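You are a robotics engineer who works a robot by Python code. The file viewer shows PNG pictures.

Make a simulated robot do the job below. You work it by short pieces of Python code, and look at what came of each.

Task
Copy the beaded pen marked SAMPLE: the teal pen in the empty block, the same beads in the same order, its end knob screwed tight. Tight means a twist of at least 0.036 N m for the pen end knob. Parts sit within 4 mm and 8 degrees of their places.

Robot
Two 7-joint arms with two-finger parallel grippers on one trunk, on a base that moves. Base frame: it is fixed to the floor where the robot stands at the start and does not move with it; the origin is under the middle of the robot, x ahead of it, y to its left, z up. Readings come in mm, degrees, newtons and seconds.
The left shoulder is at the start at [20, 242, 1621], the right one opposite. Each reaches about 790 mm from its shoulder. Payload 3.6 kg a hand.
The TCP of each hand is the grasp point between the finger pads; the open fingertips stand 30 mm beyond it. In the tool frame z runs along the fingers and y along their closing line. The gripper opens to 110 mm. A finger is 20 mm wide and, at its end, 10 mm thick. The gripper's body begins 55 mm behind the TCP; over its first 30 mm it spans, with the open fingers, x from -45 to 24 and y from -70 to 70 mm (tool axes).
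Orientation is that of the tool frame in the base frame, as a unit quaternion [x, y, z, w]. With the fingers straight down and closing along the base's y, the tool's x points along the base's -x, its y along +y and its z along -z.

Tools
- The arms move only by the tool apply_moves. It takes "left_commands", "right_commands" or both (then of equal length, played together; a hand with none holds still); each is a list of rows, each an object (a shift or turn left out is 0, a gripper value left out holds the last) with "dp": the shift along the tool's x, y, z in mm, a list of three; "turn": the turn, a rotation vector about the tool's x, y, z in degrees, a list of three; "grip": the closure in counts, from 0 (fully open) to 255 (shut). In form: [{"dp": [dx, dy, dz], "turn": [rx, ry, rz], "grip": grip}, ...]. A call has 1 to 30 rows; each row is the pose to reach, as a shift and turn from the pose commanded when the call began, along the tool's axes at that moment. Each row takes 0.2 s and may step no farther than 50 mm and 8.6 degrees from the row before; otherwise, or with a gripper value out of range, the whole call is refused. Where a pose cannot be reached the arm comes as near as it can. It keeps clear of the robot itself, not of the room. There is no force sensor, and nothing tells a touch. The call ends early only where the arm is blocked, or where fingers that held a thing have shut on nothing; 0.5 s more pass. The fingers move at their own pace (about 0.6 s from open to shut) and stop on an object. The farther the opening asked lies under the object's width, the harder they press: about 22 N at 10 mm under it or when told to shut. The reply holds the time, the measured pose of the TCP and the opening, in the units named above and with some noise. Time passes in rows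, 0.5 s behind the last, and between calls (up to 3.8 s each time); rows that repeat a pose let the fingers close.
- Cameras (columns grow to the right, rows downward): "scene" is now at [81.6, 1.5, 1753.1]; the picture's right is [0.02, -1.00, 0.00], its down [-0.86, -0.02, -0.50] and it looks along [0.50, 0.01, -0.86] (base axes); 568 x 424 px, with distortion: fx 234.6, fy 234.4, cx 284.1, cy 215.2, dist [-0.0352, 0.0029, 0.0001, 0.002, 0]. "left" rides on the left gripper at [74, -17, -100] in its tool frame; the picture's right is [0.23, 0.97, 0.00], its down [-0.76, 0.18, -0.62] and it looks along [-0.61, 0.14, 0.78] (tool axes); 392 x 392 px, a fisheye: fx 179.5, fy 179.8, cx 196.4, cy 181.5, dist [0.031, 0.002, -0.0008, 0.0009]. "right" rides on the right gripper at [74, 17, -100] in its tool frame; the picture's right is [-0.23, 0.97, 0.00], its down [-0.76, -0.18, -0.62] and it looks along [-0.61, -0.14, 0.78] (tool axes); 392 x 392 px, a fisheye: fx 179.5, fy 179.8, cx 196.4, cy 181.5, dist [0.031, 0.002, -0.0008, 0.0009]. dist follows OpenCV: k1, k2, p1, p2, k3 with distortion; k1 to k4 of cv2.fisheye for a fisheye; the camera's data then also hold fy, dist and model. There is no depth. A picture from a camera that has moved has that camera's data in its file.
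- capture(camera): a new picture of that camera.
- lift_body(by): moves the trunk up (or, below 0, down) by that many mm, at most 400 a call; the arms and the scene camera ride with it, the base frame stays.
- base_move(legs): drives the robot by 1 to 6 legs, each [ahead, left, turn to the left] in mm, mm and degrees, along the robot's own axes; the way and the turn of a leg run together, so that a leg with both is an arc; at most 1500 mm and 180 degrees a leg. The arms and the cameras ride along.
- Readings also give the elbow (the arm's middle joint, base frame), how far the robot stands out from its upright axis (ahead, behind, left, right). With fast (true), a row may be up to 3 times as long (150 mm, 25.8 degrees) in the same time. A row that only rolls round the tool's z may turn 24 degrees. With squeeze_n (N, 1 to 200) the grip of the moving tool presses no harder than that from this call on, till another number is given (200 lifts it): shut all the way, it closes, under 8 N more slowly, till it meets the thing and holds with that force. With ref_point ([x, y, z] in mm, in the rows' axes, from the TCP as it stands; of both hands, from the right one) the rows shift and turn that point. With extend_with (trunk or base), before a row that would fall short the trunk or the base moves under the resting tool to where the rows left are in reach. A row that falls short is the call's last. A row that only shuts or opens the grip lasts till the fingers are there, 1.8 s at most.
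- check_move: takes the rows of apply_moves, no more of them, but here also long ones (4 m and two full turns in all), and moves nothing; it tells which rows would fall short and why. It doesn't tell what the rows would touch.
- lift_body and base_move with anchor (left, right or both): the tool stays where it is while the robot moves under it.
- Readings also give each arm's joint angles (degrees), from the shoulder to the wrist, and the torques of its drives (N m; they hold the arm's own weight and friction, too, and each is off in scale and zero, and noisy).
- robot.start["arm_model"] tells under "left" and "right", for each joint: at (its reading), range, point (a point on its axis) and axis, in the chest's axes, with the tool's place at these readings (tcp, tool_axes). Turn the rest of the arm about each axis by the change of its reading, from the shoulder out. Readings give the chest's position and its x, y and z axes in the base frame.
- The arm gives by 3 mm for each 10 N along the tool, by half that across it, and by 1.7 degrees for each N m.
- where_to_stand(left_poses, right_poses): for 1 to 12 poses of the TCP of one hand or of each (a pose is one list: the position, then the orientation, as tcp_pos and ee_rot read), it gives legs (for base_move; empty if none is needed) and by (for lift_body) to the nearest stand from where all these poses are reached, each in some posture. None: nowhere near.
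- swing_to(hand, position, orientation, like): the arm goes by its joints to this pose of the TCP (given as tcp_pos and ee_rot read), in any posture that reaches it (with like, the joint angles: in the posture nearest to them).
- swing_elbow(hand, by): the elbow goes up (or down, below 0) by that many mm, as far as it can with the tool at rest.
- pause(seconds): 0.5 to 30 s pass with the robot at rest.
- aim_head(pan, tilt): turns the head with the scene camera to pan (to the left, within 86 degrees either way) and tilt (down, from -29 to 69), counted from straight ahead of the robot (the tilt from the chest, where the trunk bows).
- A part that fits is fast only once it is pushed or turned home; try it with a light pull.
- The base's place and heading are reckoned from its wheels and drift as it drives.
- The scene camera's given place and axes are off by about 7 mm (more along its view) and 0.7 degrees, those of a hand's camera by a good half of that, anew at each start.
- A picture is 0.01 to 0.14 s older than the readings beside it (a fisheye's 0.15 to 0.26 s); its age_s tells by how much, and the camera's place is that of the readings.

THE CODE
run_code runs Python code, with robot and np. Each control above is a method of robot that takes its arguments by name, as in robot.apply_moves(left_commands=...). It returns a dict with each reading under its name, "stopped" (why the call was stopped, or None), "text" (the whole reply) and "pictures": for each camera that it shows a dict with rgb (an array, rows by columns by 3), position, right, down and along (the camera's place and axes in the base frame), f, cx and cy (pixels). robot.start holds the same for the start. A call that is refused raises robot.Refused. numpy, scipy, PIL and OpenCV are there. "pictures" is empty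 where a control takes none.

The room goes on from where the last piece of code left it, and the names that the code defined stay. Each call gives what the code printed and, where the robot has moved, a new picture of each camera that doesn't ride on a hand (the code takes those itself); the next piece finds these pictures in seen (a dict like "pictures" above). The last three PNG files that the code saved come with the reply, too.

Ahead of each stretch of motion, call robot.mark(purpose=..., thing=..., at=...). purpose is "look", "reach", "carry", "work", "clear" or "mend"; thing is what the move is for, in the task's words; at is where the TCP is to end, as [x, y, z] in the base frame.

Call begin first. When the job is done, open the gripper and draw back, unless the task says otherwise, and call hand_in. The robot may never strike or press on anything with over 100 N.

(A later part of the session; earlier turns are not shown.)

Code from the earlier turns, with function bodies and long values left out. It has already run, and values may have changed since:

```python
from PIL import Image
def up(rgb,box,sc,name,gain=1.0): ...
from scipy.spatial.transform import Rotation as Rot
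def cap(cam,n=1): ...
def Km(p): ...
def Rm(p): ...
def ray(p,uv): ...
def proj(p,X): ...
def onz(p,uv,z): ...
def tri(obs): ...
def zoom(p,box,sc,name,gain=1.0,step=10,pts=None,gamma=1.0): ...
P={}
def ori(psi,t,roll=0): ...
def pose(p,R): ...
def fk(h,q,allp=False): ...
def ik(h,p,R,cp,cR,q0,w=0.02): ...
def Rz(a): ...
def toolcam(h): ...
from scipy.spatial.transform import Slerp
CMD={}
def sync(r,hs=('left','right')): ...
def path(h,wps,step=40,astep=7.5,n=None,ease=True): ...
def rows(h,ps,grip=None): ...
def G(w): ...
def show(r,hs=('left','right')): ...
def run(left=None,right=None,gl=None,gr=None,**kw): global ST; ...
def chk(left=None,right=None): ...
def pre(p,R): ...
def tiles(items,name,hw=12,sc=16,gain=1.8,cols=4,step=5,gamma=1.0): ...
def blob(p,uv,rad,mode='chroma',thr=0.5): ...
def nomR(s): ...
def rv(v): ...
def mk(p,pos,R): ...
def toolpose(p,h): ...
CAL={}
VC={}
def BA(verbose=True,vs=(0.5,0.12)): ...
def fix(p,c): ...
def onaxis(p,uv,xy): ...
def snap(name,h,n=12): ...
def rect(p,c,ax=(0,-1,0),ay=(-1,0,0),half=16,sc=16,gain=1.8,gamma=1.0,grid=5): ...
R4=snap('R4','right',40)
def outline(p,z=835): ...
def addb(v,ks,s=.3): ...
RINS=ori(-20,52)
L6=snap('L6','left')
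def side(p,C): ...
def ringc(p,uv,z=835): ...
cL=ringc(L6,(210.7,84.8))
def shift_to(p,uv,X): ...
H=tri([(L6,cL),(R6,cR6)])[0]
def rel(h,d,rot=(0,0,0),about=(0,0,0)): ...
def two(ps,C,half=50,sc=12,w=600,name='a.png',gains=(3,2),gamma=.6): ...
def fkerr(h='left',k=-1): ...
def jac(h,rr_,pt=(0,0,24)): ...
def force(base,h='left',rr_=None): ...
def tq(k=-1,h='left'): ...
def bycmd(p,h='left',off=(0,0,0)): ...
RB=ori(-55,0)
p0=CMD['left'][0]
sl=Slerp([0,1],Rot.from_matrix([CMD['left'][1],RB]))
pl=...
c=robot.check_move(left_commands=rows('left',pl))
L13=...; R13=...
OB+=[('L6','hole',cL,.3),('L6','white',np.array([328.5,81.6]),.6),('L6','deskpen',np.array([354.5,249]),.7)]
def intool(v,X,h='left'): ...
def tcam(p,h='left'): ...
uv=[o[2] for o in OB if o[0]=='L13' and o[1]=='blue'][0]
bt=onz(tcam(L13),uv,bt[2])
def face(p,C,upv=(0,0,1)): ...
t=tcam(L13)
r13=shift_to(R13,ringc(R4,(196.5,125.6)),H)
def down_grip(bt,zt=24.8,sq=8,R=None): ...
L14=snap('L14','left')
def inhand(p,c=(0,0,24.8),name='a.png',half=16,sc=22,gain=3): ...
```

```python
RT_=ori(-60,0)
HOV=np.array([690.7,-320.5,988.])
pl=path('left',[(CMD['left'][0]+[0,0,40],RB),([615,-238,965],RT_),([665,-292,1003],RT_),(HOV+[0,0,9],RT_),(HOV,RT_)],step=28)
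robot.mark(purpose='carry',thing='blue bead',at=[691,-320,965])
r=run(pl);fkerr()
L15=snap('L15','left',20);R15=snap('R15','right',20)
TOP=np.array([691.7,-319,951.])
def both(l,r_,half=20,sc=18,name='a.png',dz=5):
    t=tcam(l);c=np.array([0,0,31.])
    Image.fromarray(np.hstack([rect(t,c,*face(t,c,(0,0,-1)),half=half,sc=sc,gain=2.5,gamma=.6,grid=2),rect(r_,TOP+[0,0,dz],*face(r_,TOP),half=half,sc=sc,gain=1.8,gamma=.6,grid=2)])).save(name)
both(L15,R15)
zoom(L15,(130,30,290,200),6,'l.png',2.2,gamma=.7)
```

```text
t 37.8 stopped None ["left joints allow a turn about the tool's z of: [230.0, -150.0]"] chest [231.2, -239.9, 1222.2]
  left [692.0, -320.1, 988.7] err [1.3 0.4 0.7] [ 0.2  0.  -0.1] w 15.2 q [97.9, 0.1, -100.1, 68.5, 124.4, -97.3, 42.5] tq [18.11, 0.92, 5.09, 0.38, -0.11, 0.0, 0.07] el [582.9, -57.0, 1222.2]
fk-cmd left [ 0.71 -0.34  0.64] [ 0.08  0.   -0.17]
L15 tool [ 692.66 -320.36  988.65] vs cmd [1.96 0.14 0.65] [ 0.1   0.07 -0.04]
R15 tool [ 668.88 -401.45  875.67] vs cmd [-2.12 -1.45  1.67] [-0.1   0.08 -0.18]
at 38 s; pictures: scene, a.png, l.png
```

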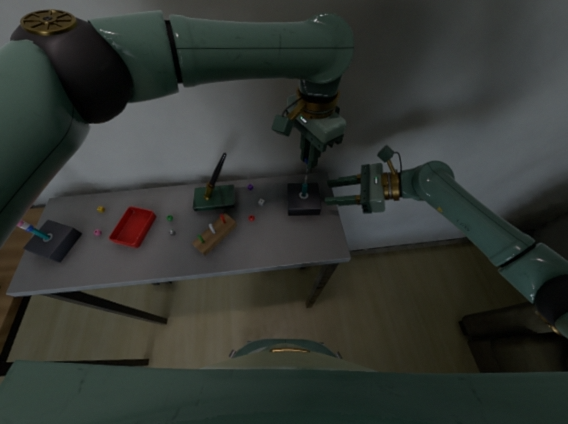

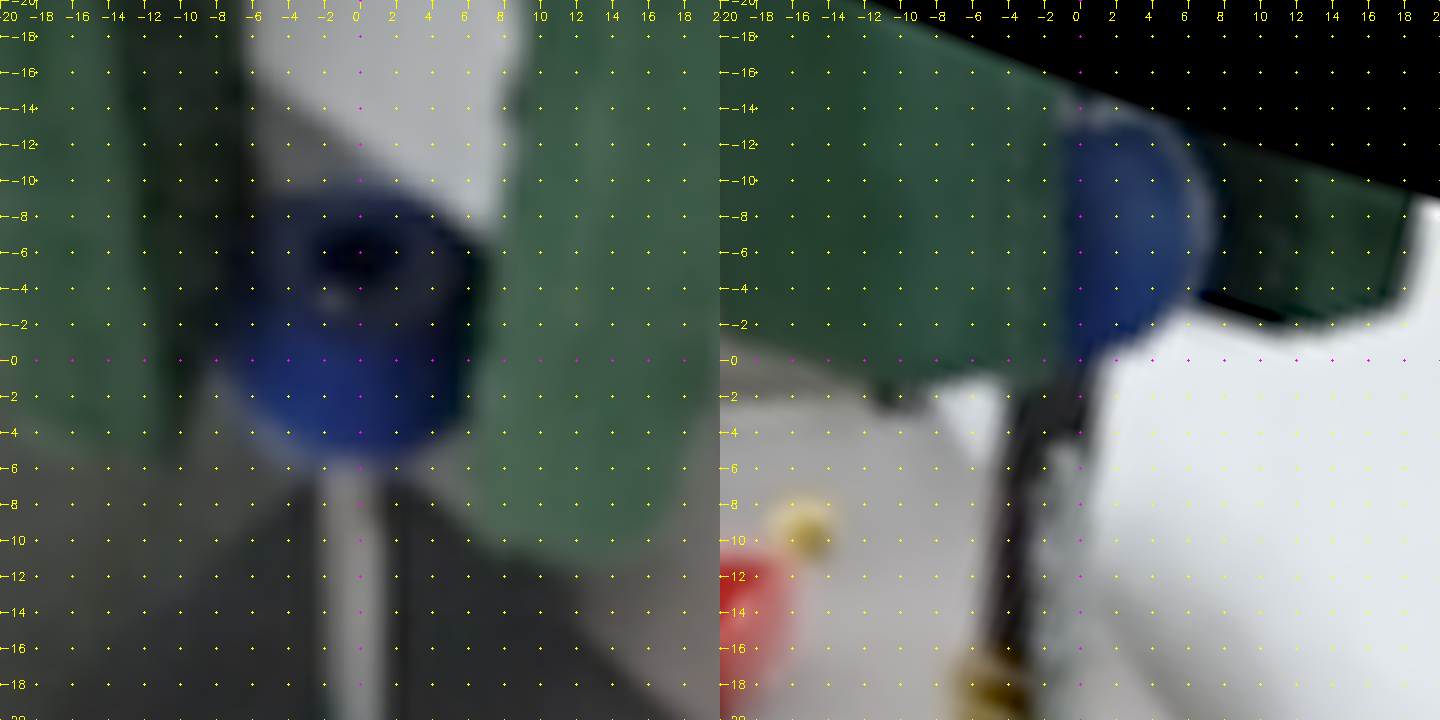

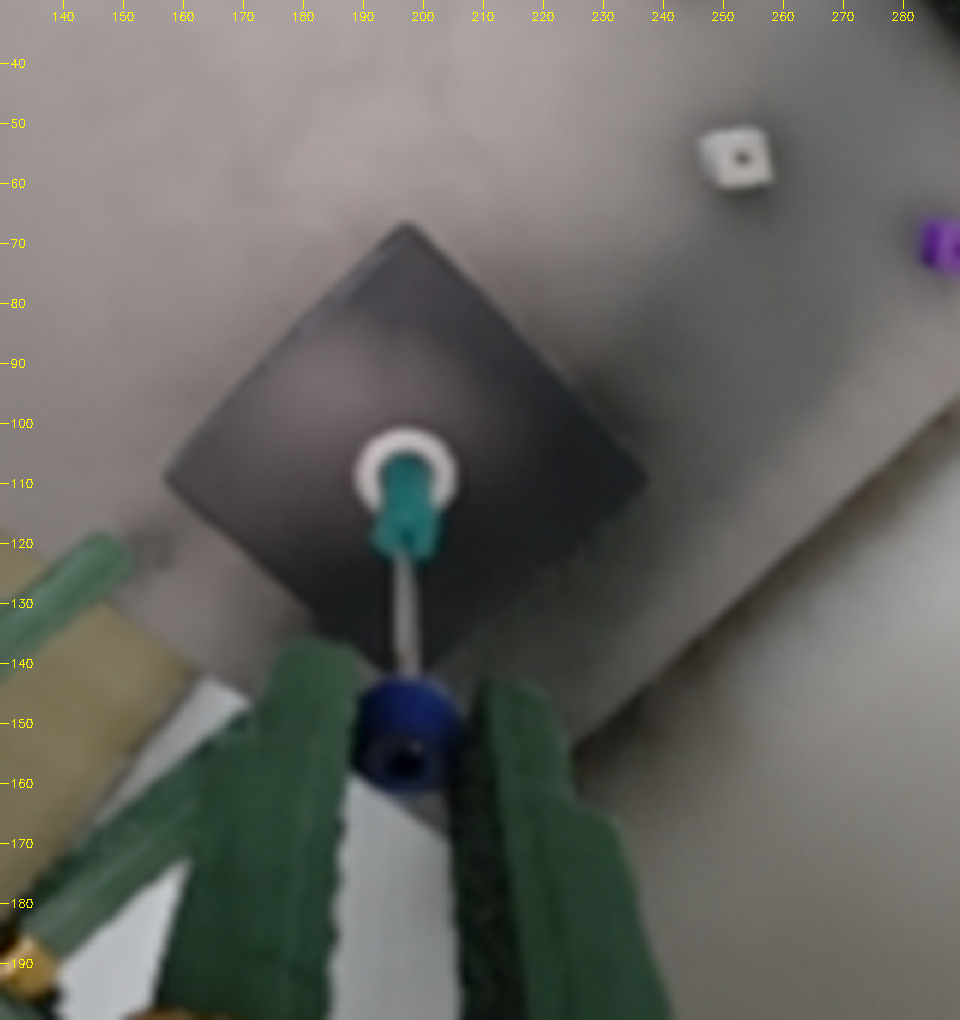

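```python
r=run([rel('left',[-.1,.3,-2.5]),rel('left',[-.1,.3,-4])]);fkerr()
base=(tq(-1)+tq(-2))/2
L16=snap('L16','left',20);R16=snap('R16','right',20)
both(L16,R16,half=16,sc=22,dz=3)
```

```text
t 38.5 stopped None ["left joints allow a turn about the tool's z of: [230.0, -160.0]"] chest [231.2, -240.0, 1222.2]
  left [690.8, -319.0, 982.7] err [ 0.2  1.2 -1.3] [ 0.1 -0.1 -0.1] w 15.2 q [97.4, 0.3, -100.3, 68.9, 123.7, -96.7, 42.6] tq [17.81, 0.98, 5.19, 0.55, -0.09, -0.02, 0.03] el [581.9, -55.9, 1219.1]
fk-cmd left [-0.31 -0.01 -0.36] [ 0.03  0.   -0.07]
L16 tool [ 692.16 -321.4   983.28] vs cmd [ 1.56 -1.2  -0.72] [ 0.   -0.09 -0.02]
R16 tool [ 668.78 -401.5   875.49] vs cmd [-2.22 -1.5   1.49] [-0.07  0.09 -0.19]
at 39 s; pictures: scene, a.png
```

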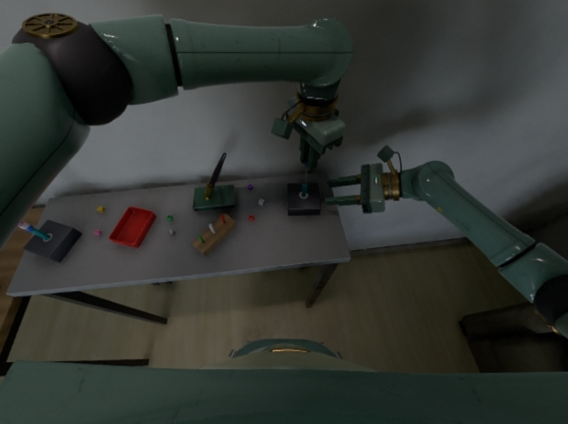

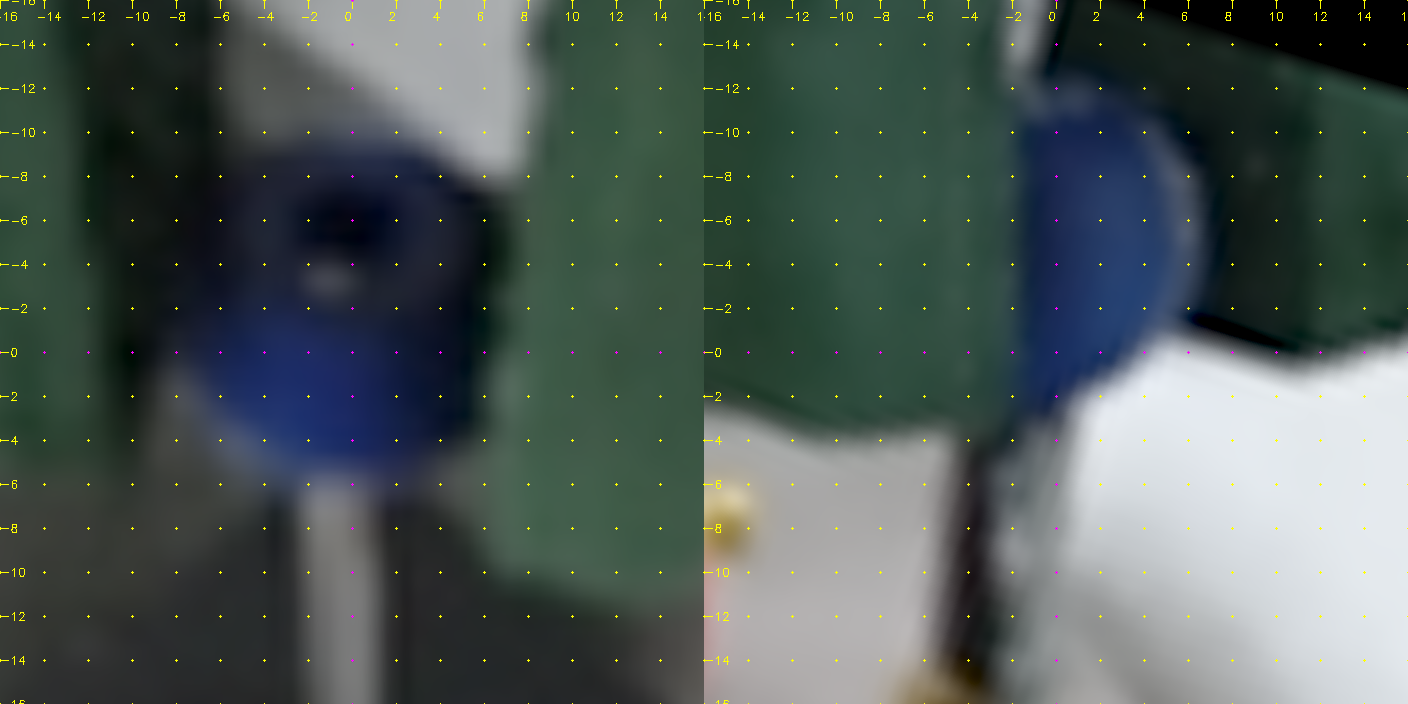

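```python
r=run([rel('left',[.2,.3,-z]) for z in(1.5,3.5,6)]);fkerr();print('F',force(base))
L17=snap('L17','left',20);R17=snap('R17','right',20)
both(L17,R17,half=16,sc=22,dz=0)
```

```text
t 39.5 stopped None ["left joints allow a turn about the tool's z of: [230.0, -160.0]"] chest [231.3, -240.0, 1222.2]
  left [691.8, -319.4, 977.6] err [ 1.   0.5 -0.4] [ 0.1 -0.1 -0.1] w 15.2 q [96.7, 0.1, -100.4, 68.5, 122.9, -96.2, 42.3] tq [17.98, 0.64, 5.02, 0.52, -0.08, -0.01, 0.06] el [580.6, -57.5, 1215.8]
fk-cmd left [-0.09 -1.03 -0.17] [-0.01 -0.04 -0.06]
F [-0.13 -0.04 -0.29]
L17 tool [ 693.11 -321.63  978.22] vs cmd [ 2.31 -1.73  0.22] [-0.03  0.01 -0.1 ]
R17 tool [ 668.87 -401.52  875.48] vs cmd [-2.13 -1.52  1.48] [-0.08  0.09 -0.19]
at 40 s; pictures: scene, a.png
```

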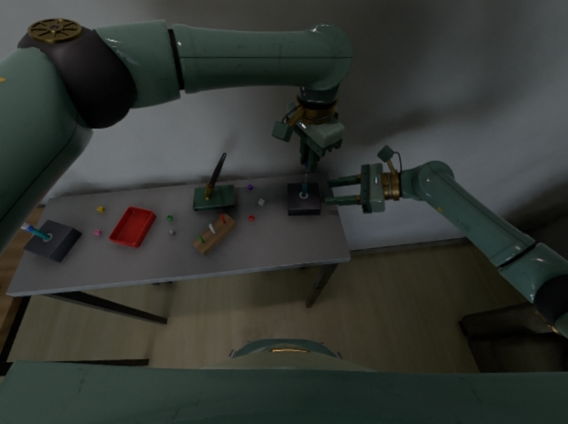

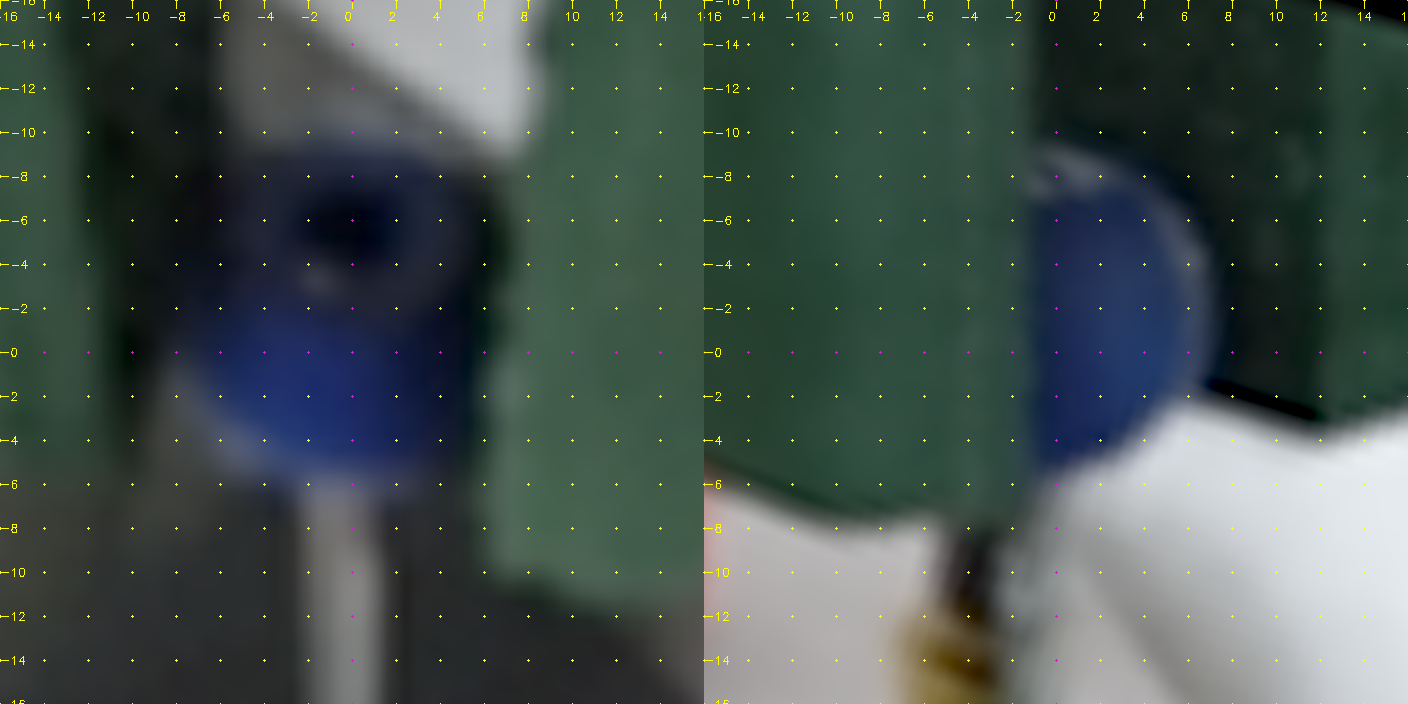

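```python
robot.mark(purpose='carry',thing='blue bead',at=[691,-320,912])
r=run([rel('left',[0,0,-z]) for z in(4,11,21,32,43,53,61,66)]);fkerr();print('F',force(base))
L18=snap('L18','left',20);R18=snap('R18','right',20)
zoom(L18,(130,70,330,215),6,'l.png',2.2,gamma=.7)
zoom(R18,(120,10,250,150),7,'r.png',2.2,gamma=.7)
ims=[rect(p,P['white']+[0,0,6.5],half=14,sc=14,gain=1.7,grid=2) for p in(L15,L18,VC['R2'],L6)]
Image.fromarray(np.hstack(ims)).save('a.png')
```

```text
t 41.4 stopped None ["left joints allow a turn about the tool's z of: [210.0, -160.0]"] chest [231.3, -240.0, 1222.2]
  left [691.2, -319.7, 910.5] err [ 0.4  0.2 -1.5] [ 0.1 -0.1 -0.1] w 15.2 q [89.2, -1.3, -102.1, 64.3, 115.0, -90.6, 38.5] tq [18.2, -0.34, 4.96, 1.08, -0.11, 0.02, 0.05] el [574.2, -61.0, 1175.8]
fk-cmd left [ 0.23 -0.35  0.52] [ 0.01 -0.07 -0.08]
F [-0.93 -0.34 -0.2 ]
L18 tool [ 692.55 -320.66  913.3 ] vs cmd [ 1.75 -0.76  1.3 ] [ 0.08 -0.09 -0.14]
R18 tool [ 668.87 -401.53  875.48] vs cmd [-2.13 -1.53  1.48] [-0.09  0.09 -0.19]
at 41 s; pictures: scene, l.png, r.png, a.png
```

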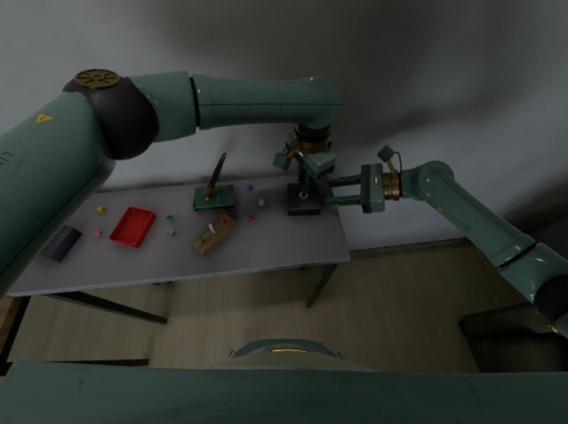

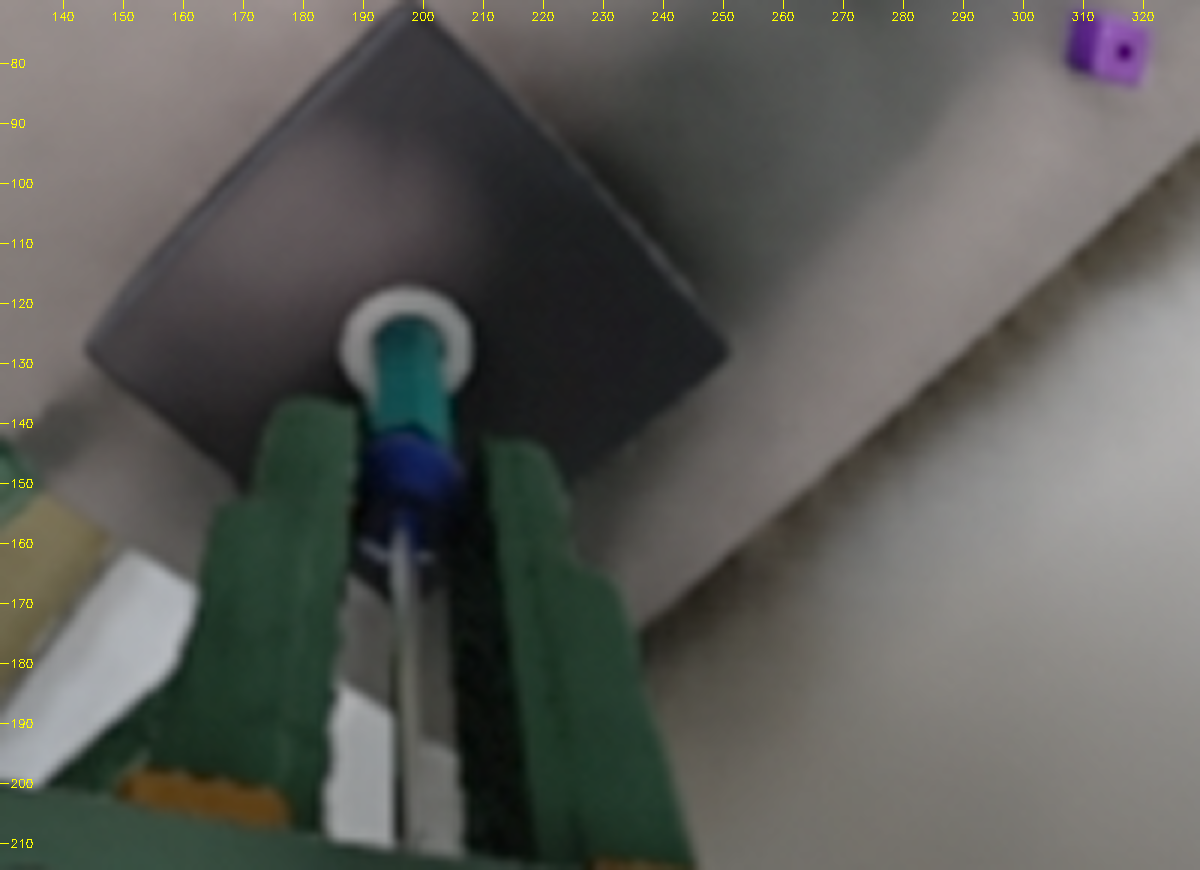

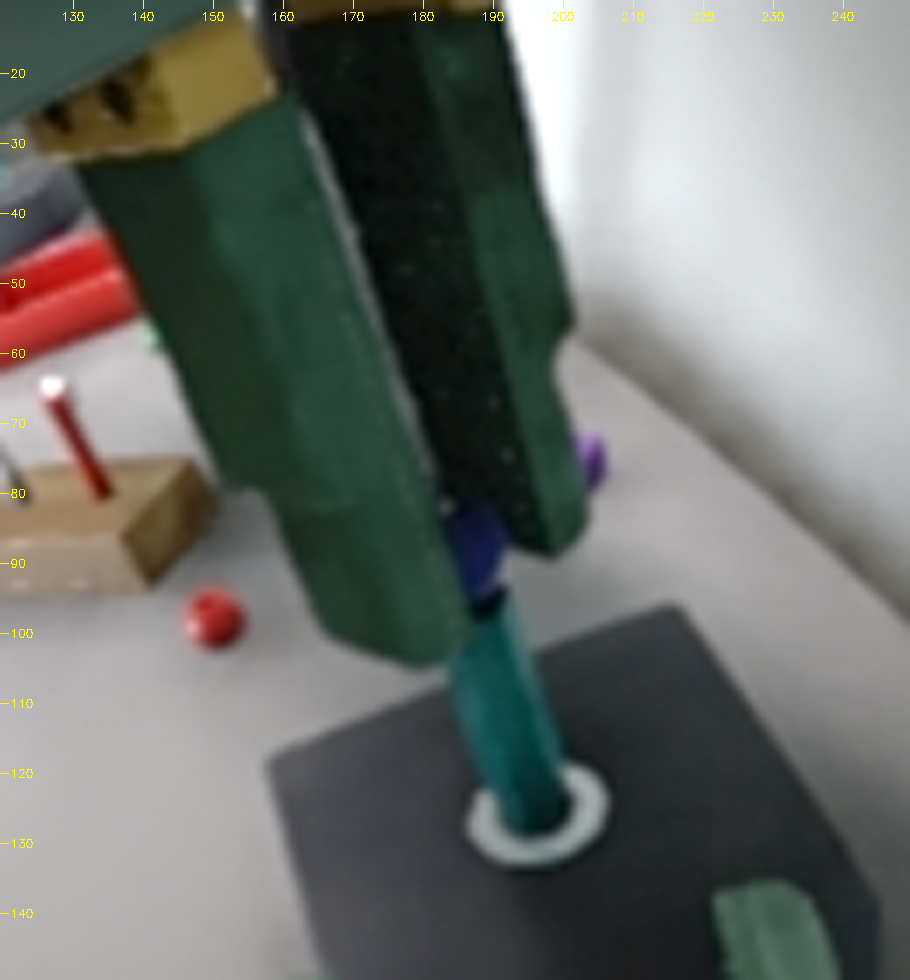

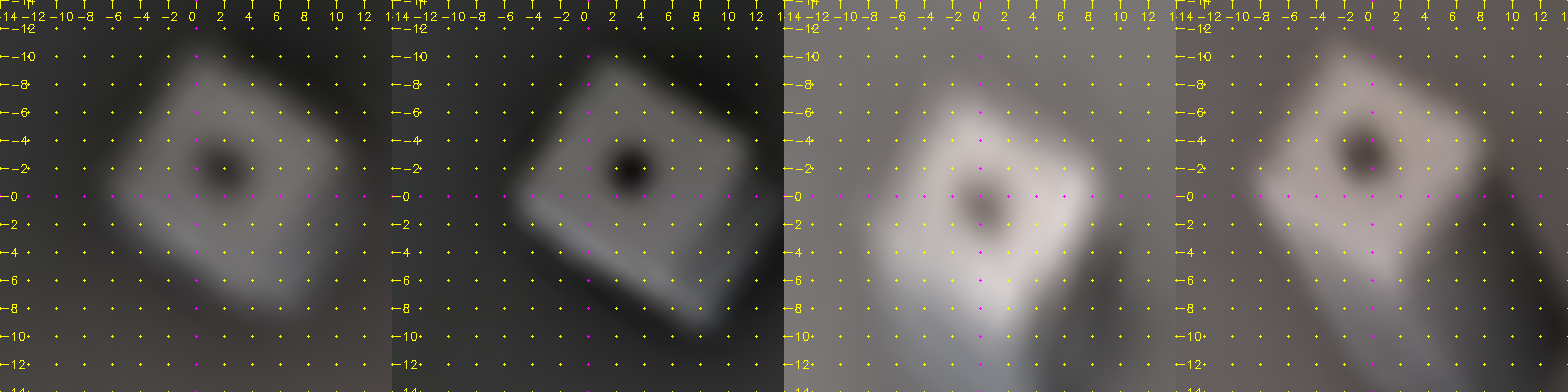

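```python
def boxpts(lo,hi,n=8):
    out=[]
    for ax in range(3):
        o=[i for i in range(3) if i!=ax]
        for a in(lo,hi):
            for b in(lo,hi):
                for s in np.linspace(lo[ax],hi[ax],n):
                    v=np.zeros(3);v[ax]=s;v[o[0]]=a[o[0]];v[o[1]]=b[o[1]];out.append(v)
    return np.array(out)
S18=snap('S18','scene',20)
t_,R_=CMD['right'];tl_,Rl_=CMD['left']
a=rect(S18,t_+R_@[0,10,-80],R_[:,2]*-1,R_[:,0]*-1,half=130,sc=3,gain=2.2,grid=20)
b=rect(S18,tl_+Rl_@[0,-10,-80],-Rl_[:,0],Rl_[:,2],half=130,sc=3,gain=2.2,grid=20)
Image.fromarray(np.hstack([a,b])).save('a.png')
zoom(S18,(240,60,380,220),7,'b.png',2.2,pts=proj(S18,tl_+boxpts([-45,-70,-85],[24,70,-55])@Rl_.T))
zoom(L6,(0,60,160,260),6,'l.png',3,gamma=.7,pts=proj(L6,t_+boxpts([-45,-70,-85],[24,70,-55])@R_.T))
```

```text
at 41 s; pictures: a.png, b.png, l.png
```

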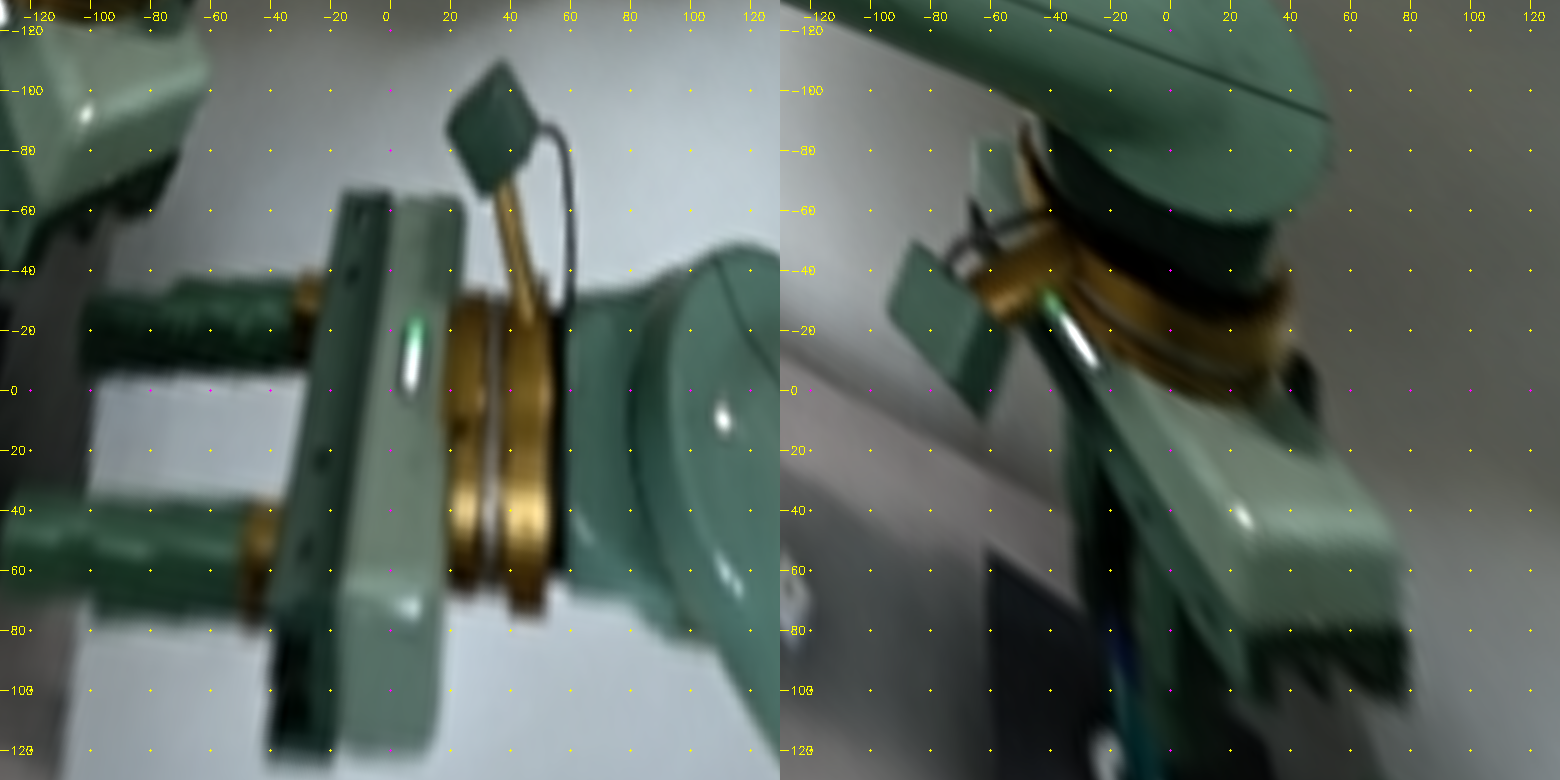

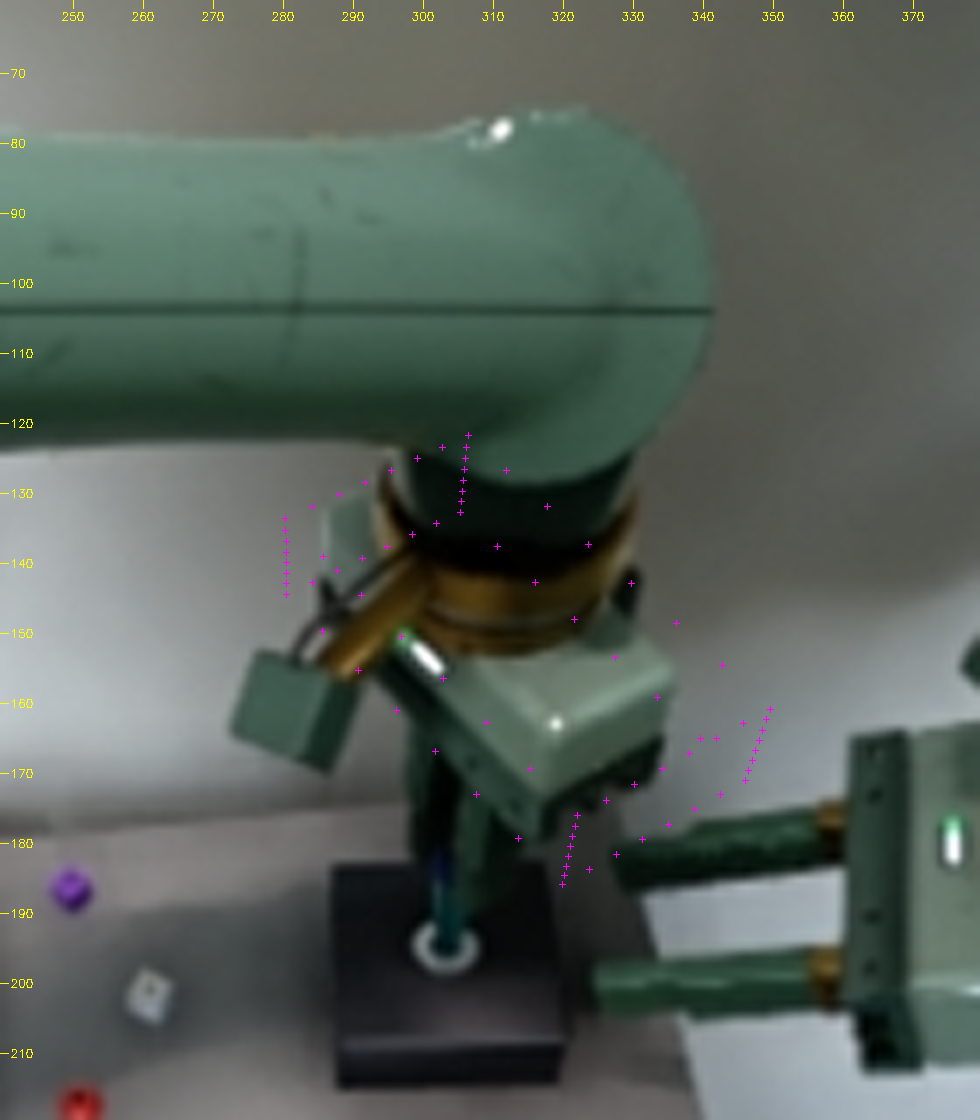

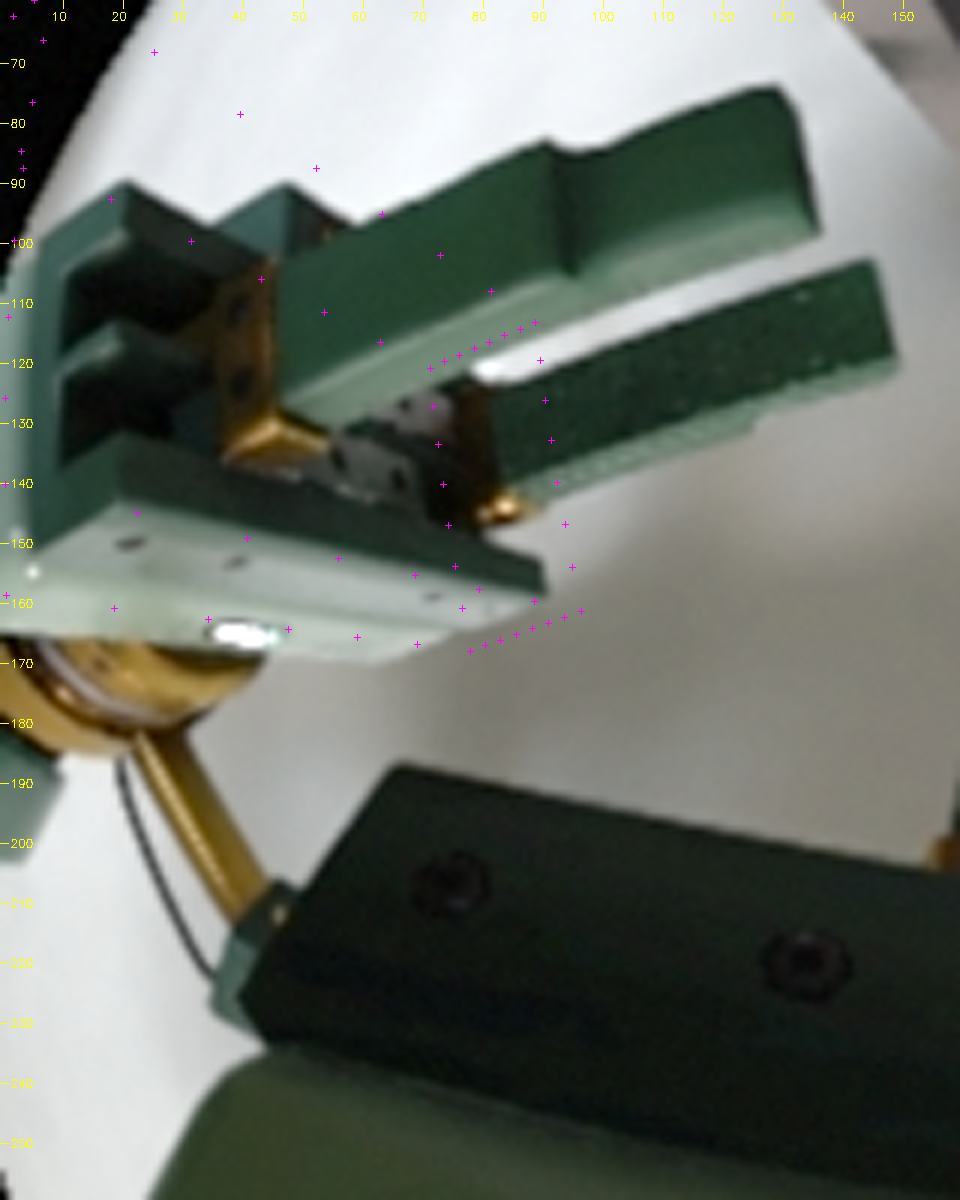

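```python
RW=ori(-33,0)
p0=CMD['left'][0]
robot.mark(purpose='clear',thing='blue bead',at=[668,-280,920])
r=run([rel('left',[0,0,-1.0])],gl=G(30))
pl=path('left',[([674,-291,919],RT_),([673,-252,915],ori(-45,0)),([683,-228,895],RW),([691.8,-216.4,852],RW)],step=20,astep=6)
c=robot.check_move(left_commands=rows('left',pl));print(c['text'],len(pl))
robot.mark(purpose='reach',thing='white bead',at=[696,-209,831])
r=run(pl);fkerr()
L19=snap('L19','left',20);R19=snap('R19','right',20)
zoom(L19,(0,0,392,260),3,'l.png',2.2,gamma=.7,step=20)
zoom(R19,(100,0,260,150),6,'r.png',2,gamma=.7)
wt=intool('L19',P['white']+[0,0,5.5]);print(wt)
Image.fromarray(rect(tcam(L19),wt,(0,-1,0),(1,0,0),half=14,sc=24,gain=2,grid=2)).save('a.png')
```

```text
t 42.2 stopped None ["left joints allow a turn about the tool's z of: [210.0, -160.0]"] chest [231.2, -240.0, 1222.2]
  left [691.6, -318.4, 910.7] err [ 0.8  1.5 -0.3] [ 0.1 -0.1 -0.1] w 30.3 q [89.1, -1.1, -102.2, 64.5, 114.9, -90.5, 38.5] tq [18.09, -0.22, 4.88, 0.7, -0.02, -0.06, 0.01] el [578.8, -61.9, 1171.8]
every row is in reach 10
t 44.6 stopped None ["left joints allow a turn about the tool's z of: [230.0, -130.0]"] chest [231.3, -239.9, 1222.0]
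  left [692.0, -214.2, 852.9] err [0.2 2.2 0.9] [0.2 0.2 0.1] w 30.3 q [86.7, 14.7, -108.8, 77.6, 107.3, -79.7, 60.5] tq [17.63, 0.51, 4.95, 1.26, -0.11, 0.02, 0.08] el [580.8, 27.5, 1156.2]
fk-cmd left [0.47 0.95 0.51] [0.16 0.16 0.12]
L19 tool [ 693.02 -214.51  853.3 ] vs cmd [1.22 1.89 1.3 ] [0.09 0.21 0.15]
R19 tool [ 668.89 -401.55  875.57] vs cmd [-2.11 -1.55  1.57] [-0.1   0.08 -0.19]
[ 1.28  8.1  40.74]
at 45 s; pictures: scene, l.png, r.png, a.png
```

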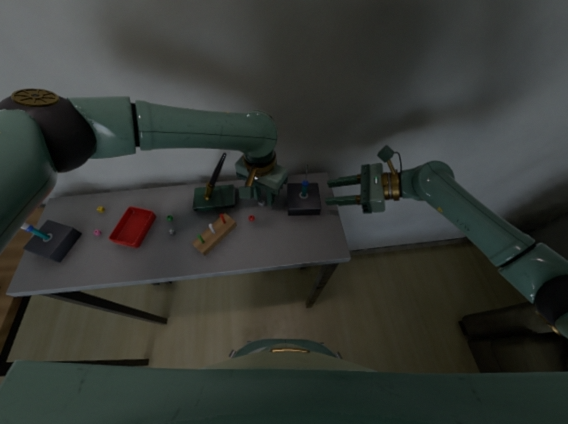

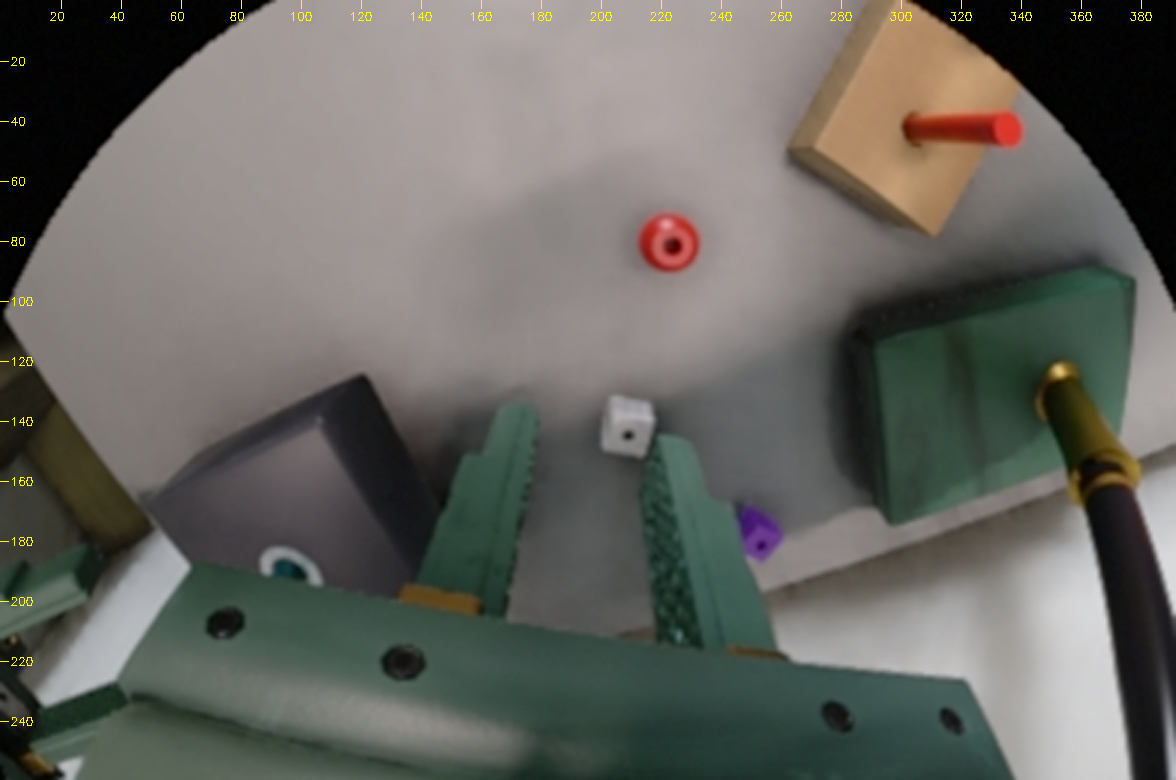

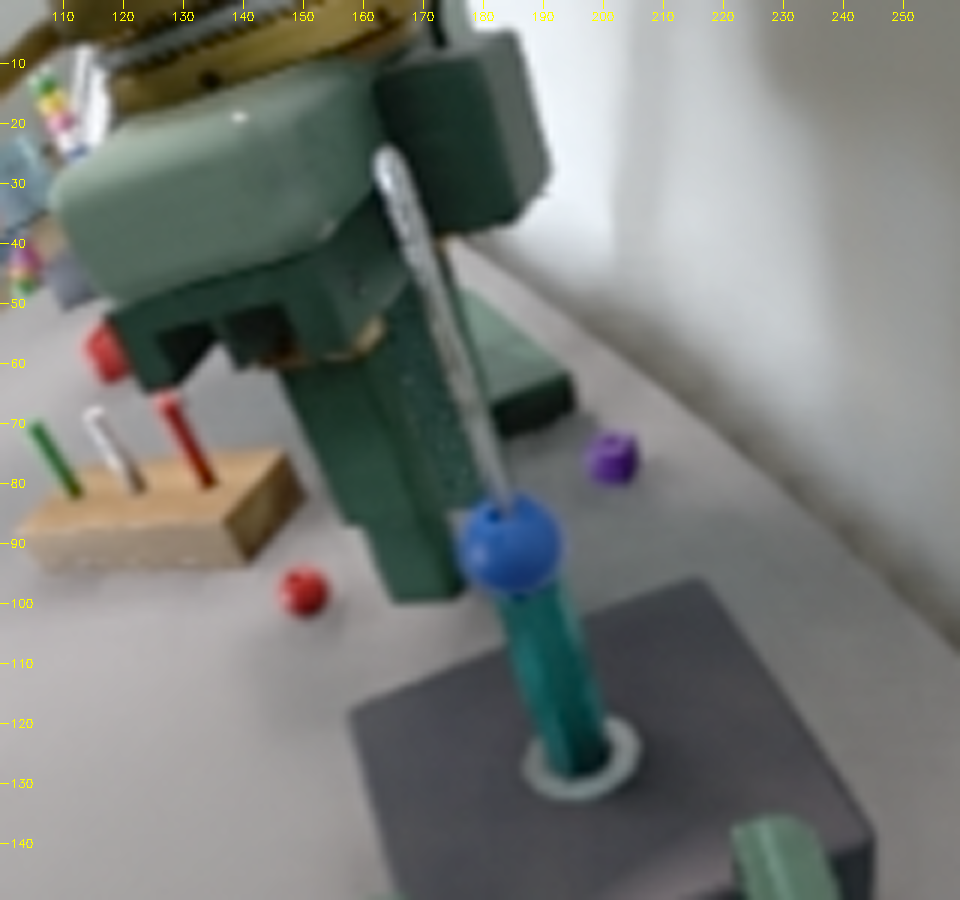

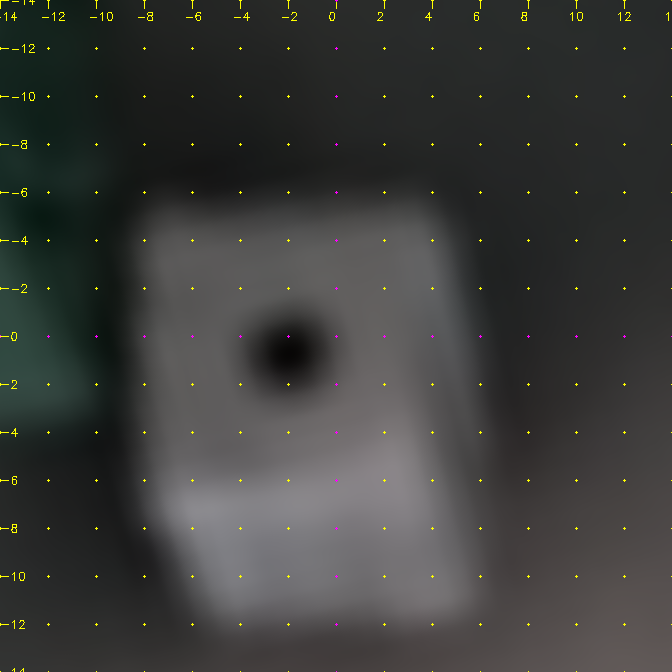

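```python
r=down_grip([1.8,10.1,47.3],zt=25.6,R=ori(-30.6,0))
L20=snap('L20','left');inhand(L20,(0,0,25.6))
two([R19],TOP+[0,0,-8],half=14,sc=24,w=672,name='b.png',gains=(1.5,),gamma=.8)
```

```text
t 47.5 stopped None ["left joints allow a turn about the tool's z of: [230.0, -130.0]"] chest [231.2, -239.9, 1222.0]
  left [697.7, -205.4, 831.0] err [1.9 1.5 0.7] [ 0.1  0.1 -0.3] w 12.7 q [84.2, 14.9, -109.1, 75.1, 105.1, -77.6, 60.1] tq [17.89, -0.33, 4.95, 1.17, -0.03, -0.06, 0.03] el [573.8, 27.7, 1140.4]
L20 tool [ 695.96 -207.05  831.49] vs cmd [ 0.17 -0.1   1.19] [ 0.21  0.02 -0.15]
at 48 s; pictures: scene, a.png, b.png
```

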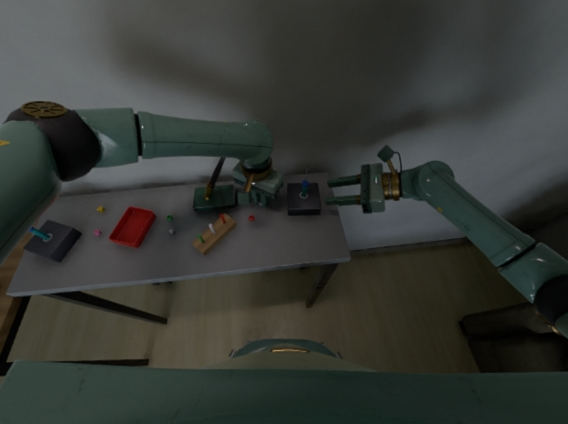

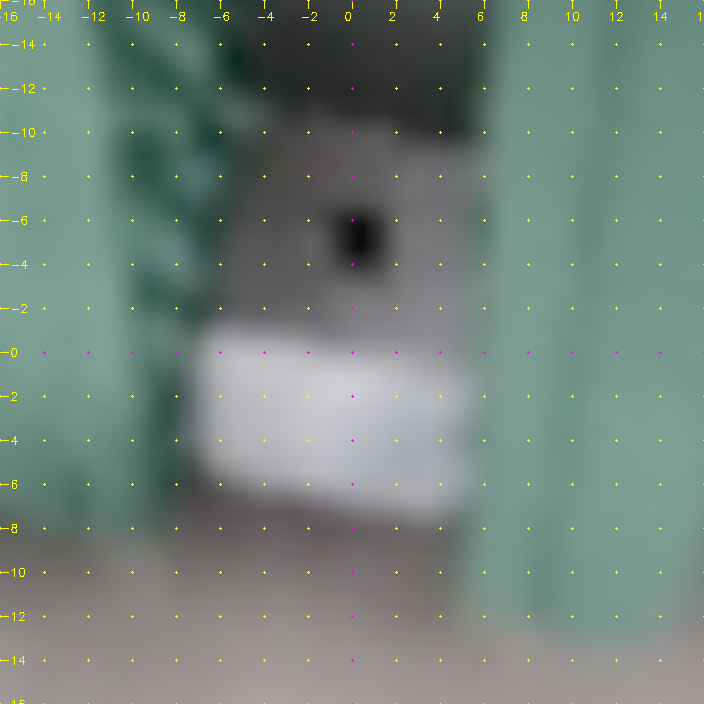

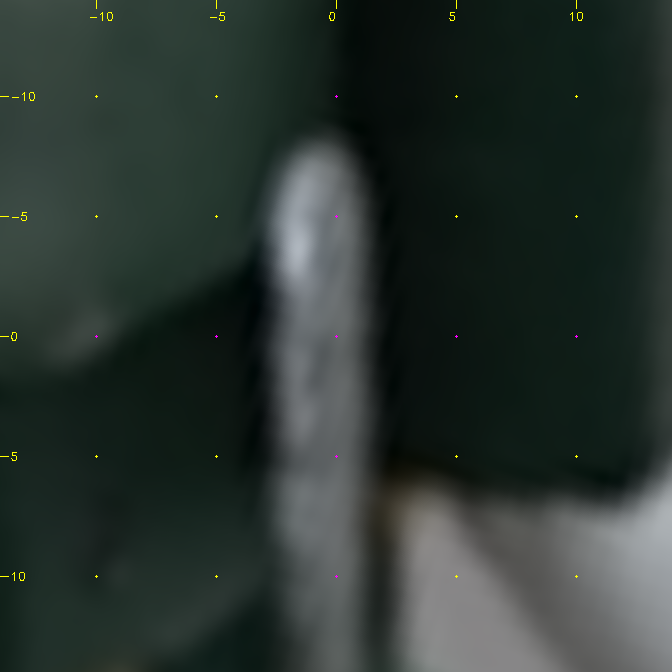

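```python
hv=np.array([689.3,-317.3,986.])
pl=path('left',[(CMD['left'][0]+[-2,-3,12],CMD['left'][1]),([684,-226,870],RW),([676,-250,945],ori(-45,0)),([682,-292,998],ori(-57,0)),(hv+[0,0,10],RT_),(hv,RT_)],step=23,astep=6)
robot.mark(purpose='carry',thing='white bead',at=[689,-317,926])
r=run(pl);fkerr()
L21=snap('L21','left',20);R21=snap('R21','right',20)
both(L21,R21,half=16,sc=22,dz=3)
```

```text
t 50.1 stopped None ["left joints allow a turn about the tool's z of: [230.0, -160.0]"] chest [231.3, -239.5, 1222.0]
  left [689.6, -316.6, 987.0] err [0.3 0.7 1. ] [-0.   0.2 -0.2] w 12.7 q [97.3, 0.9, -99.5, 69.7, 123.8, -97.7, 43.2] tq [17.69, 0.23, 5.3, 0.47, -0.1, 0.02, 0.04] el [578.9, -51.3, 1220.6]
fk-cmd left [-0.17 -0.15  0.23] [ 0.05  0.21 -0.15]
L21 tool [ 691.31 -316.7   987.09] vs cmd [2.01 0.6  1.09] [ 0.06  0.28 -0.12]
R21 tool [ 668.87 -401.17  875.65] vs cmd [-2.13 -1.17  1.65] [-0.11  0.09 -0.18]
at 50 s; pictures: scene, a.png
```

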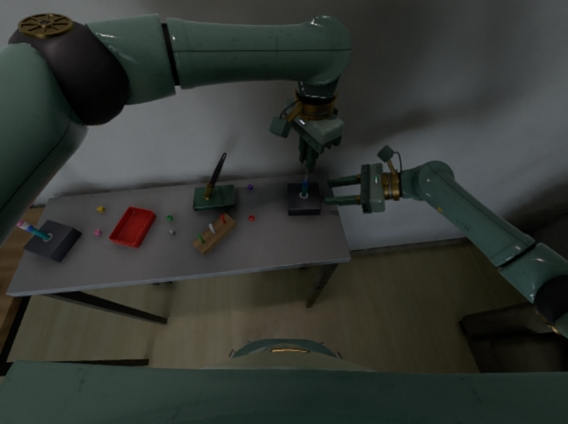

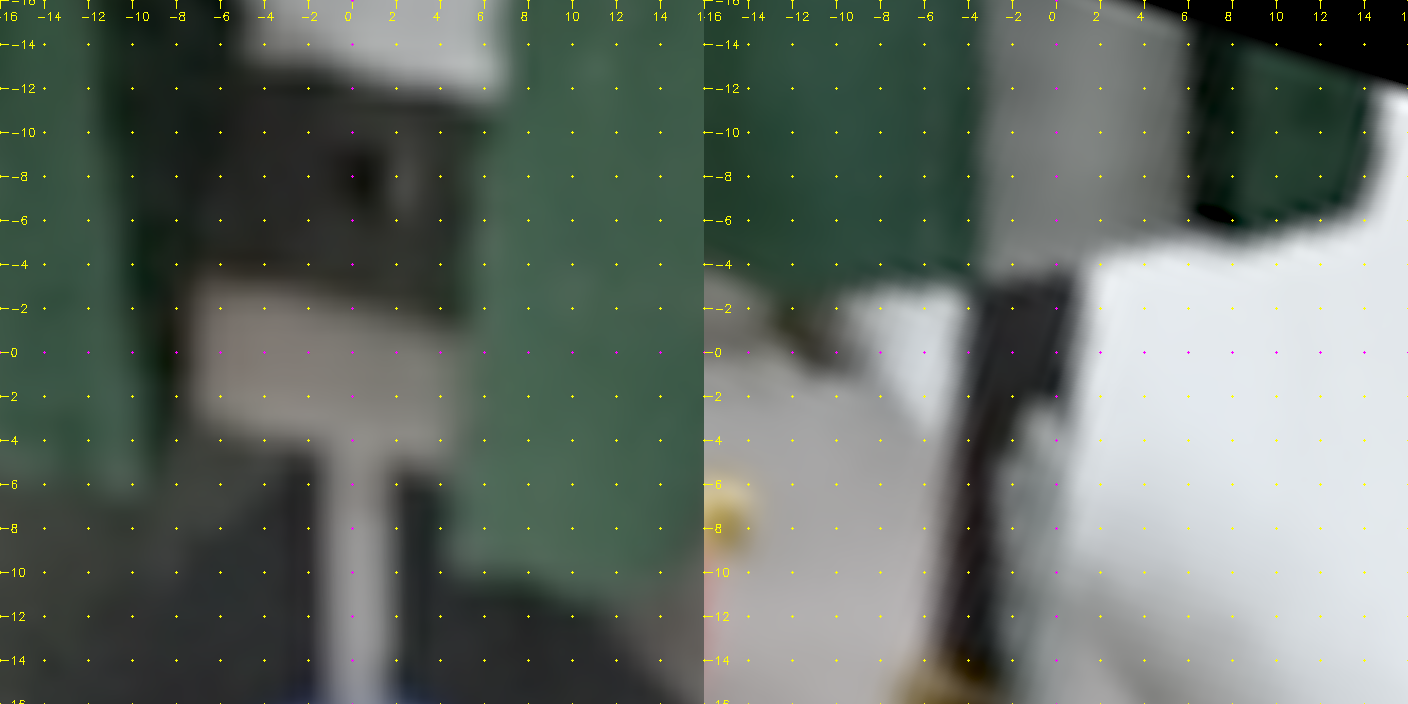

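```python
def corr(l,r_): return -np.linalg.solve([[-.73,-.68],[.99,-.15]],[l,r_])
d=corr(.3,-1.8);print(d)
r=run([rel('left',[*d,-3]),rel('left',[*d,-6])]);fkerr()
base=(tq(-1)+tq(-2))/2
L22=snap('L22','left',20);R22=snap('R22','right',20)
both(L22,R22,half=16,sc=22,dz=3)
```

```text
[ 1.62 -1.3 ]
t 50.9 stopped None ["left joints allow a turn about the tool's z of: [230.0, -160.0]"] chest [231.3, -239.9, 1222.0]
  left [692.5, -319.0, 979.6] err [ 1.6 -0.4 -0.4] [ 0.1  0.1 -0. ] w 12.7 q [96.4, 0.5, -99.6, 68.6, 122.8, -97.1, 42.5] tq [18.1, 0.6, 5.2, 0.62, -0.06, 0.01, 0.04] el [579.1, -53.7, 1215.8]
fk-cmd left [ 0.81 -0.11 -0.86] [ 0.01  0.09 -0.02]
L22 tool [ 694.94 -318.02  979.63] vs cmd [ 4.02  0.58 -0.37] [-0.04  0.01 -0.06]
R22 tool [ 668.87 -401.43  875.58] vs cmd [-2.13 -1.43  1.58] [-0.09  0.09 -0.19]
at 51 s; pictures: scene, a.png
```

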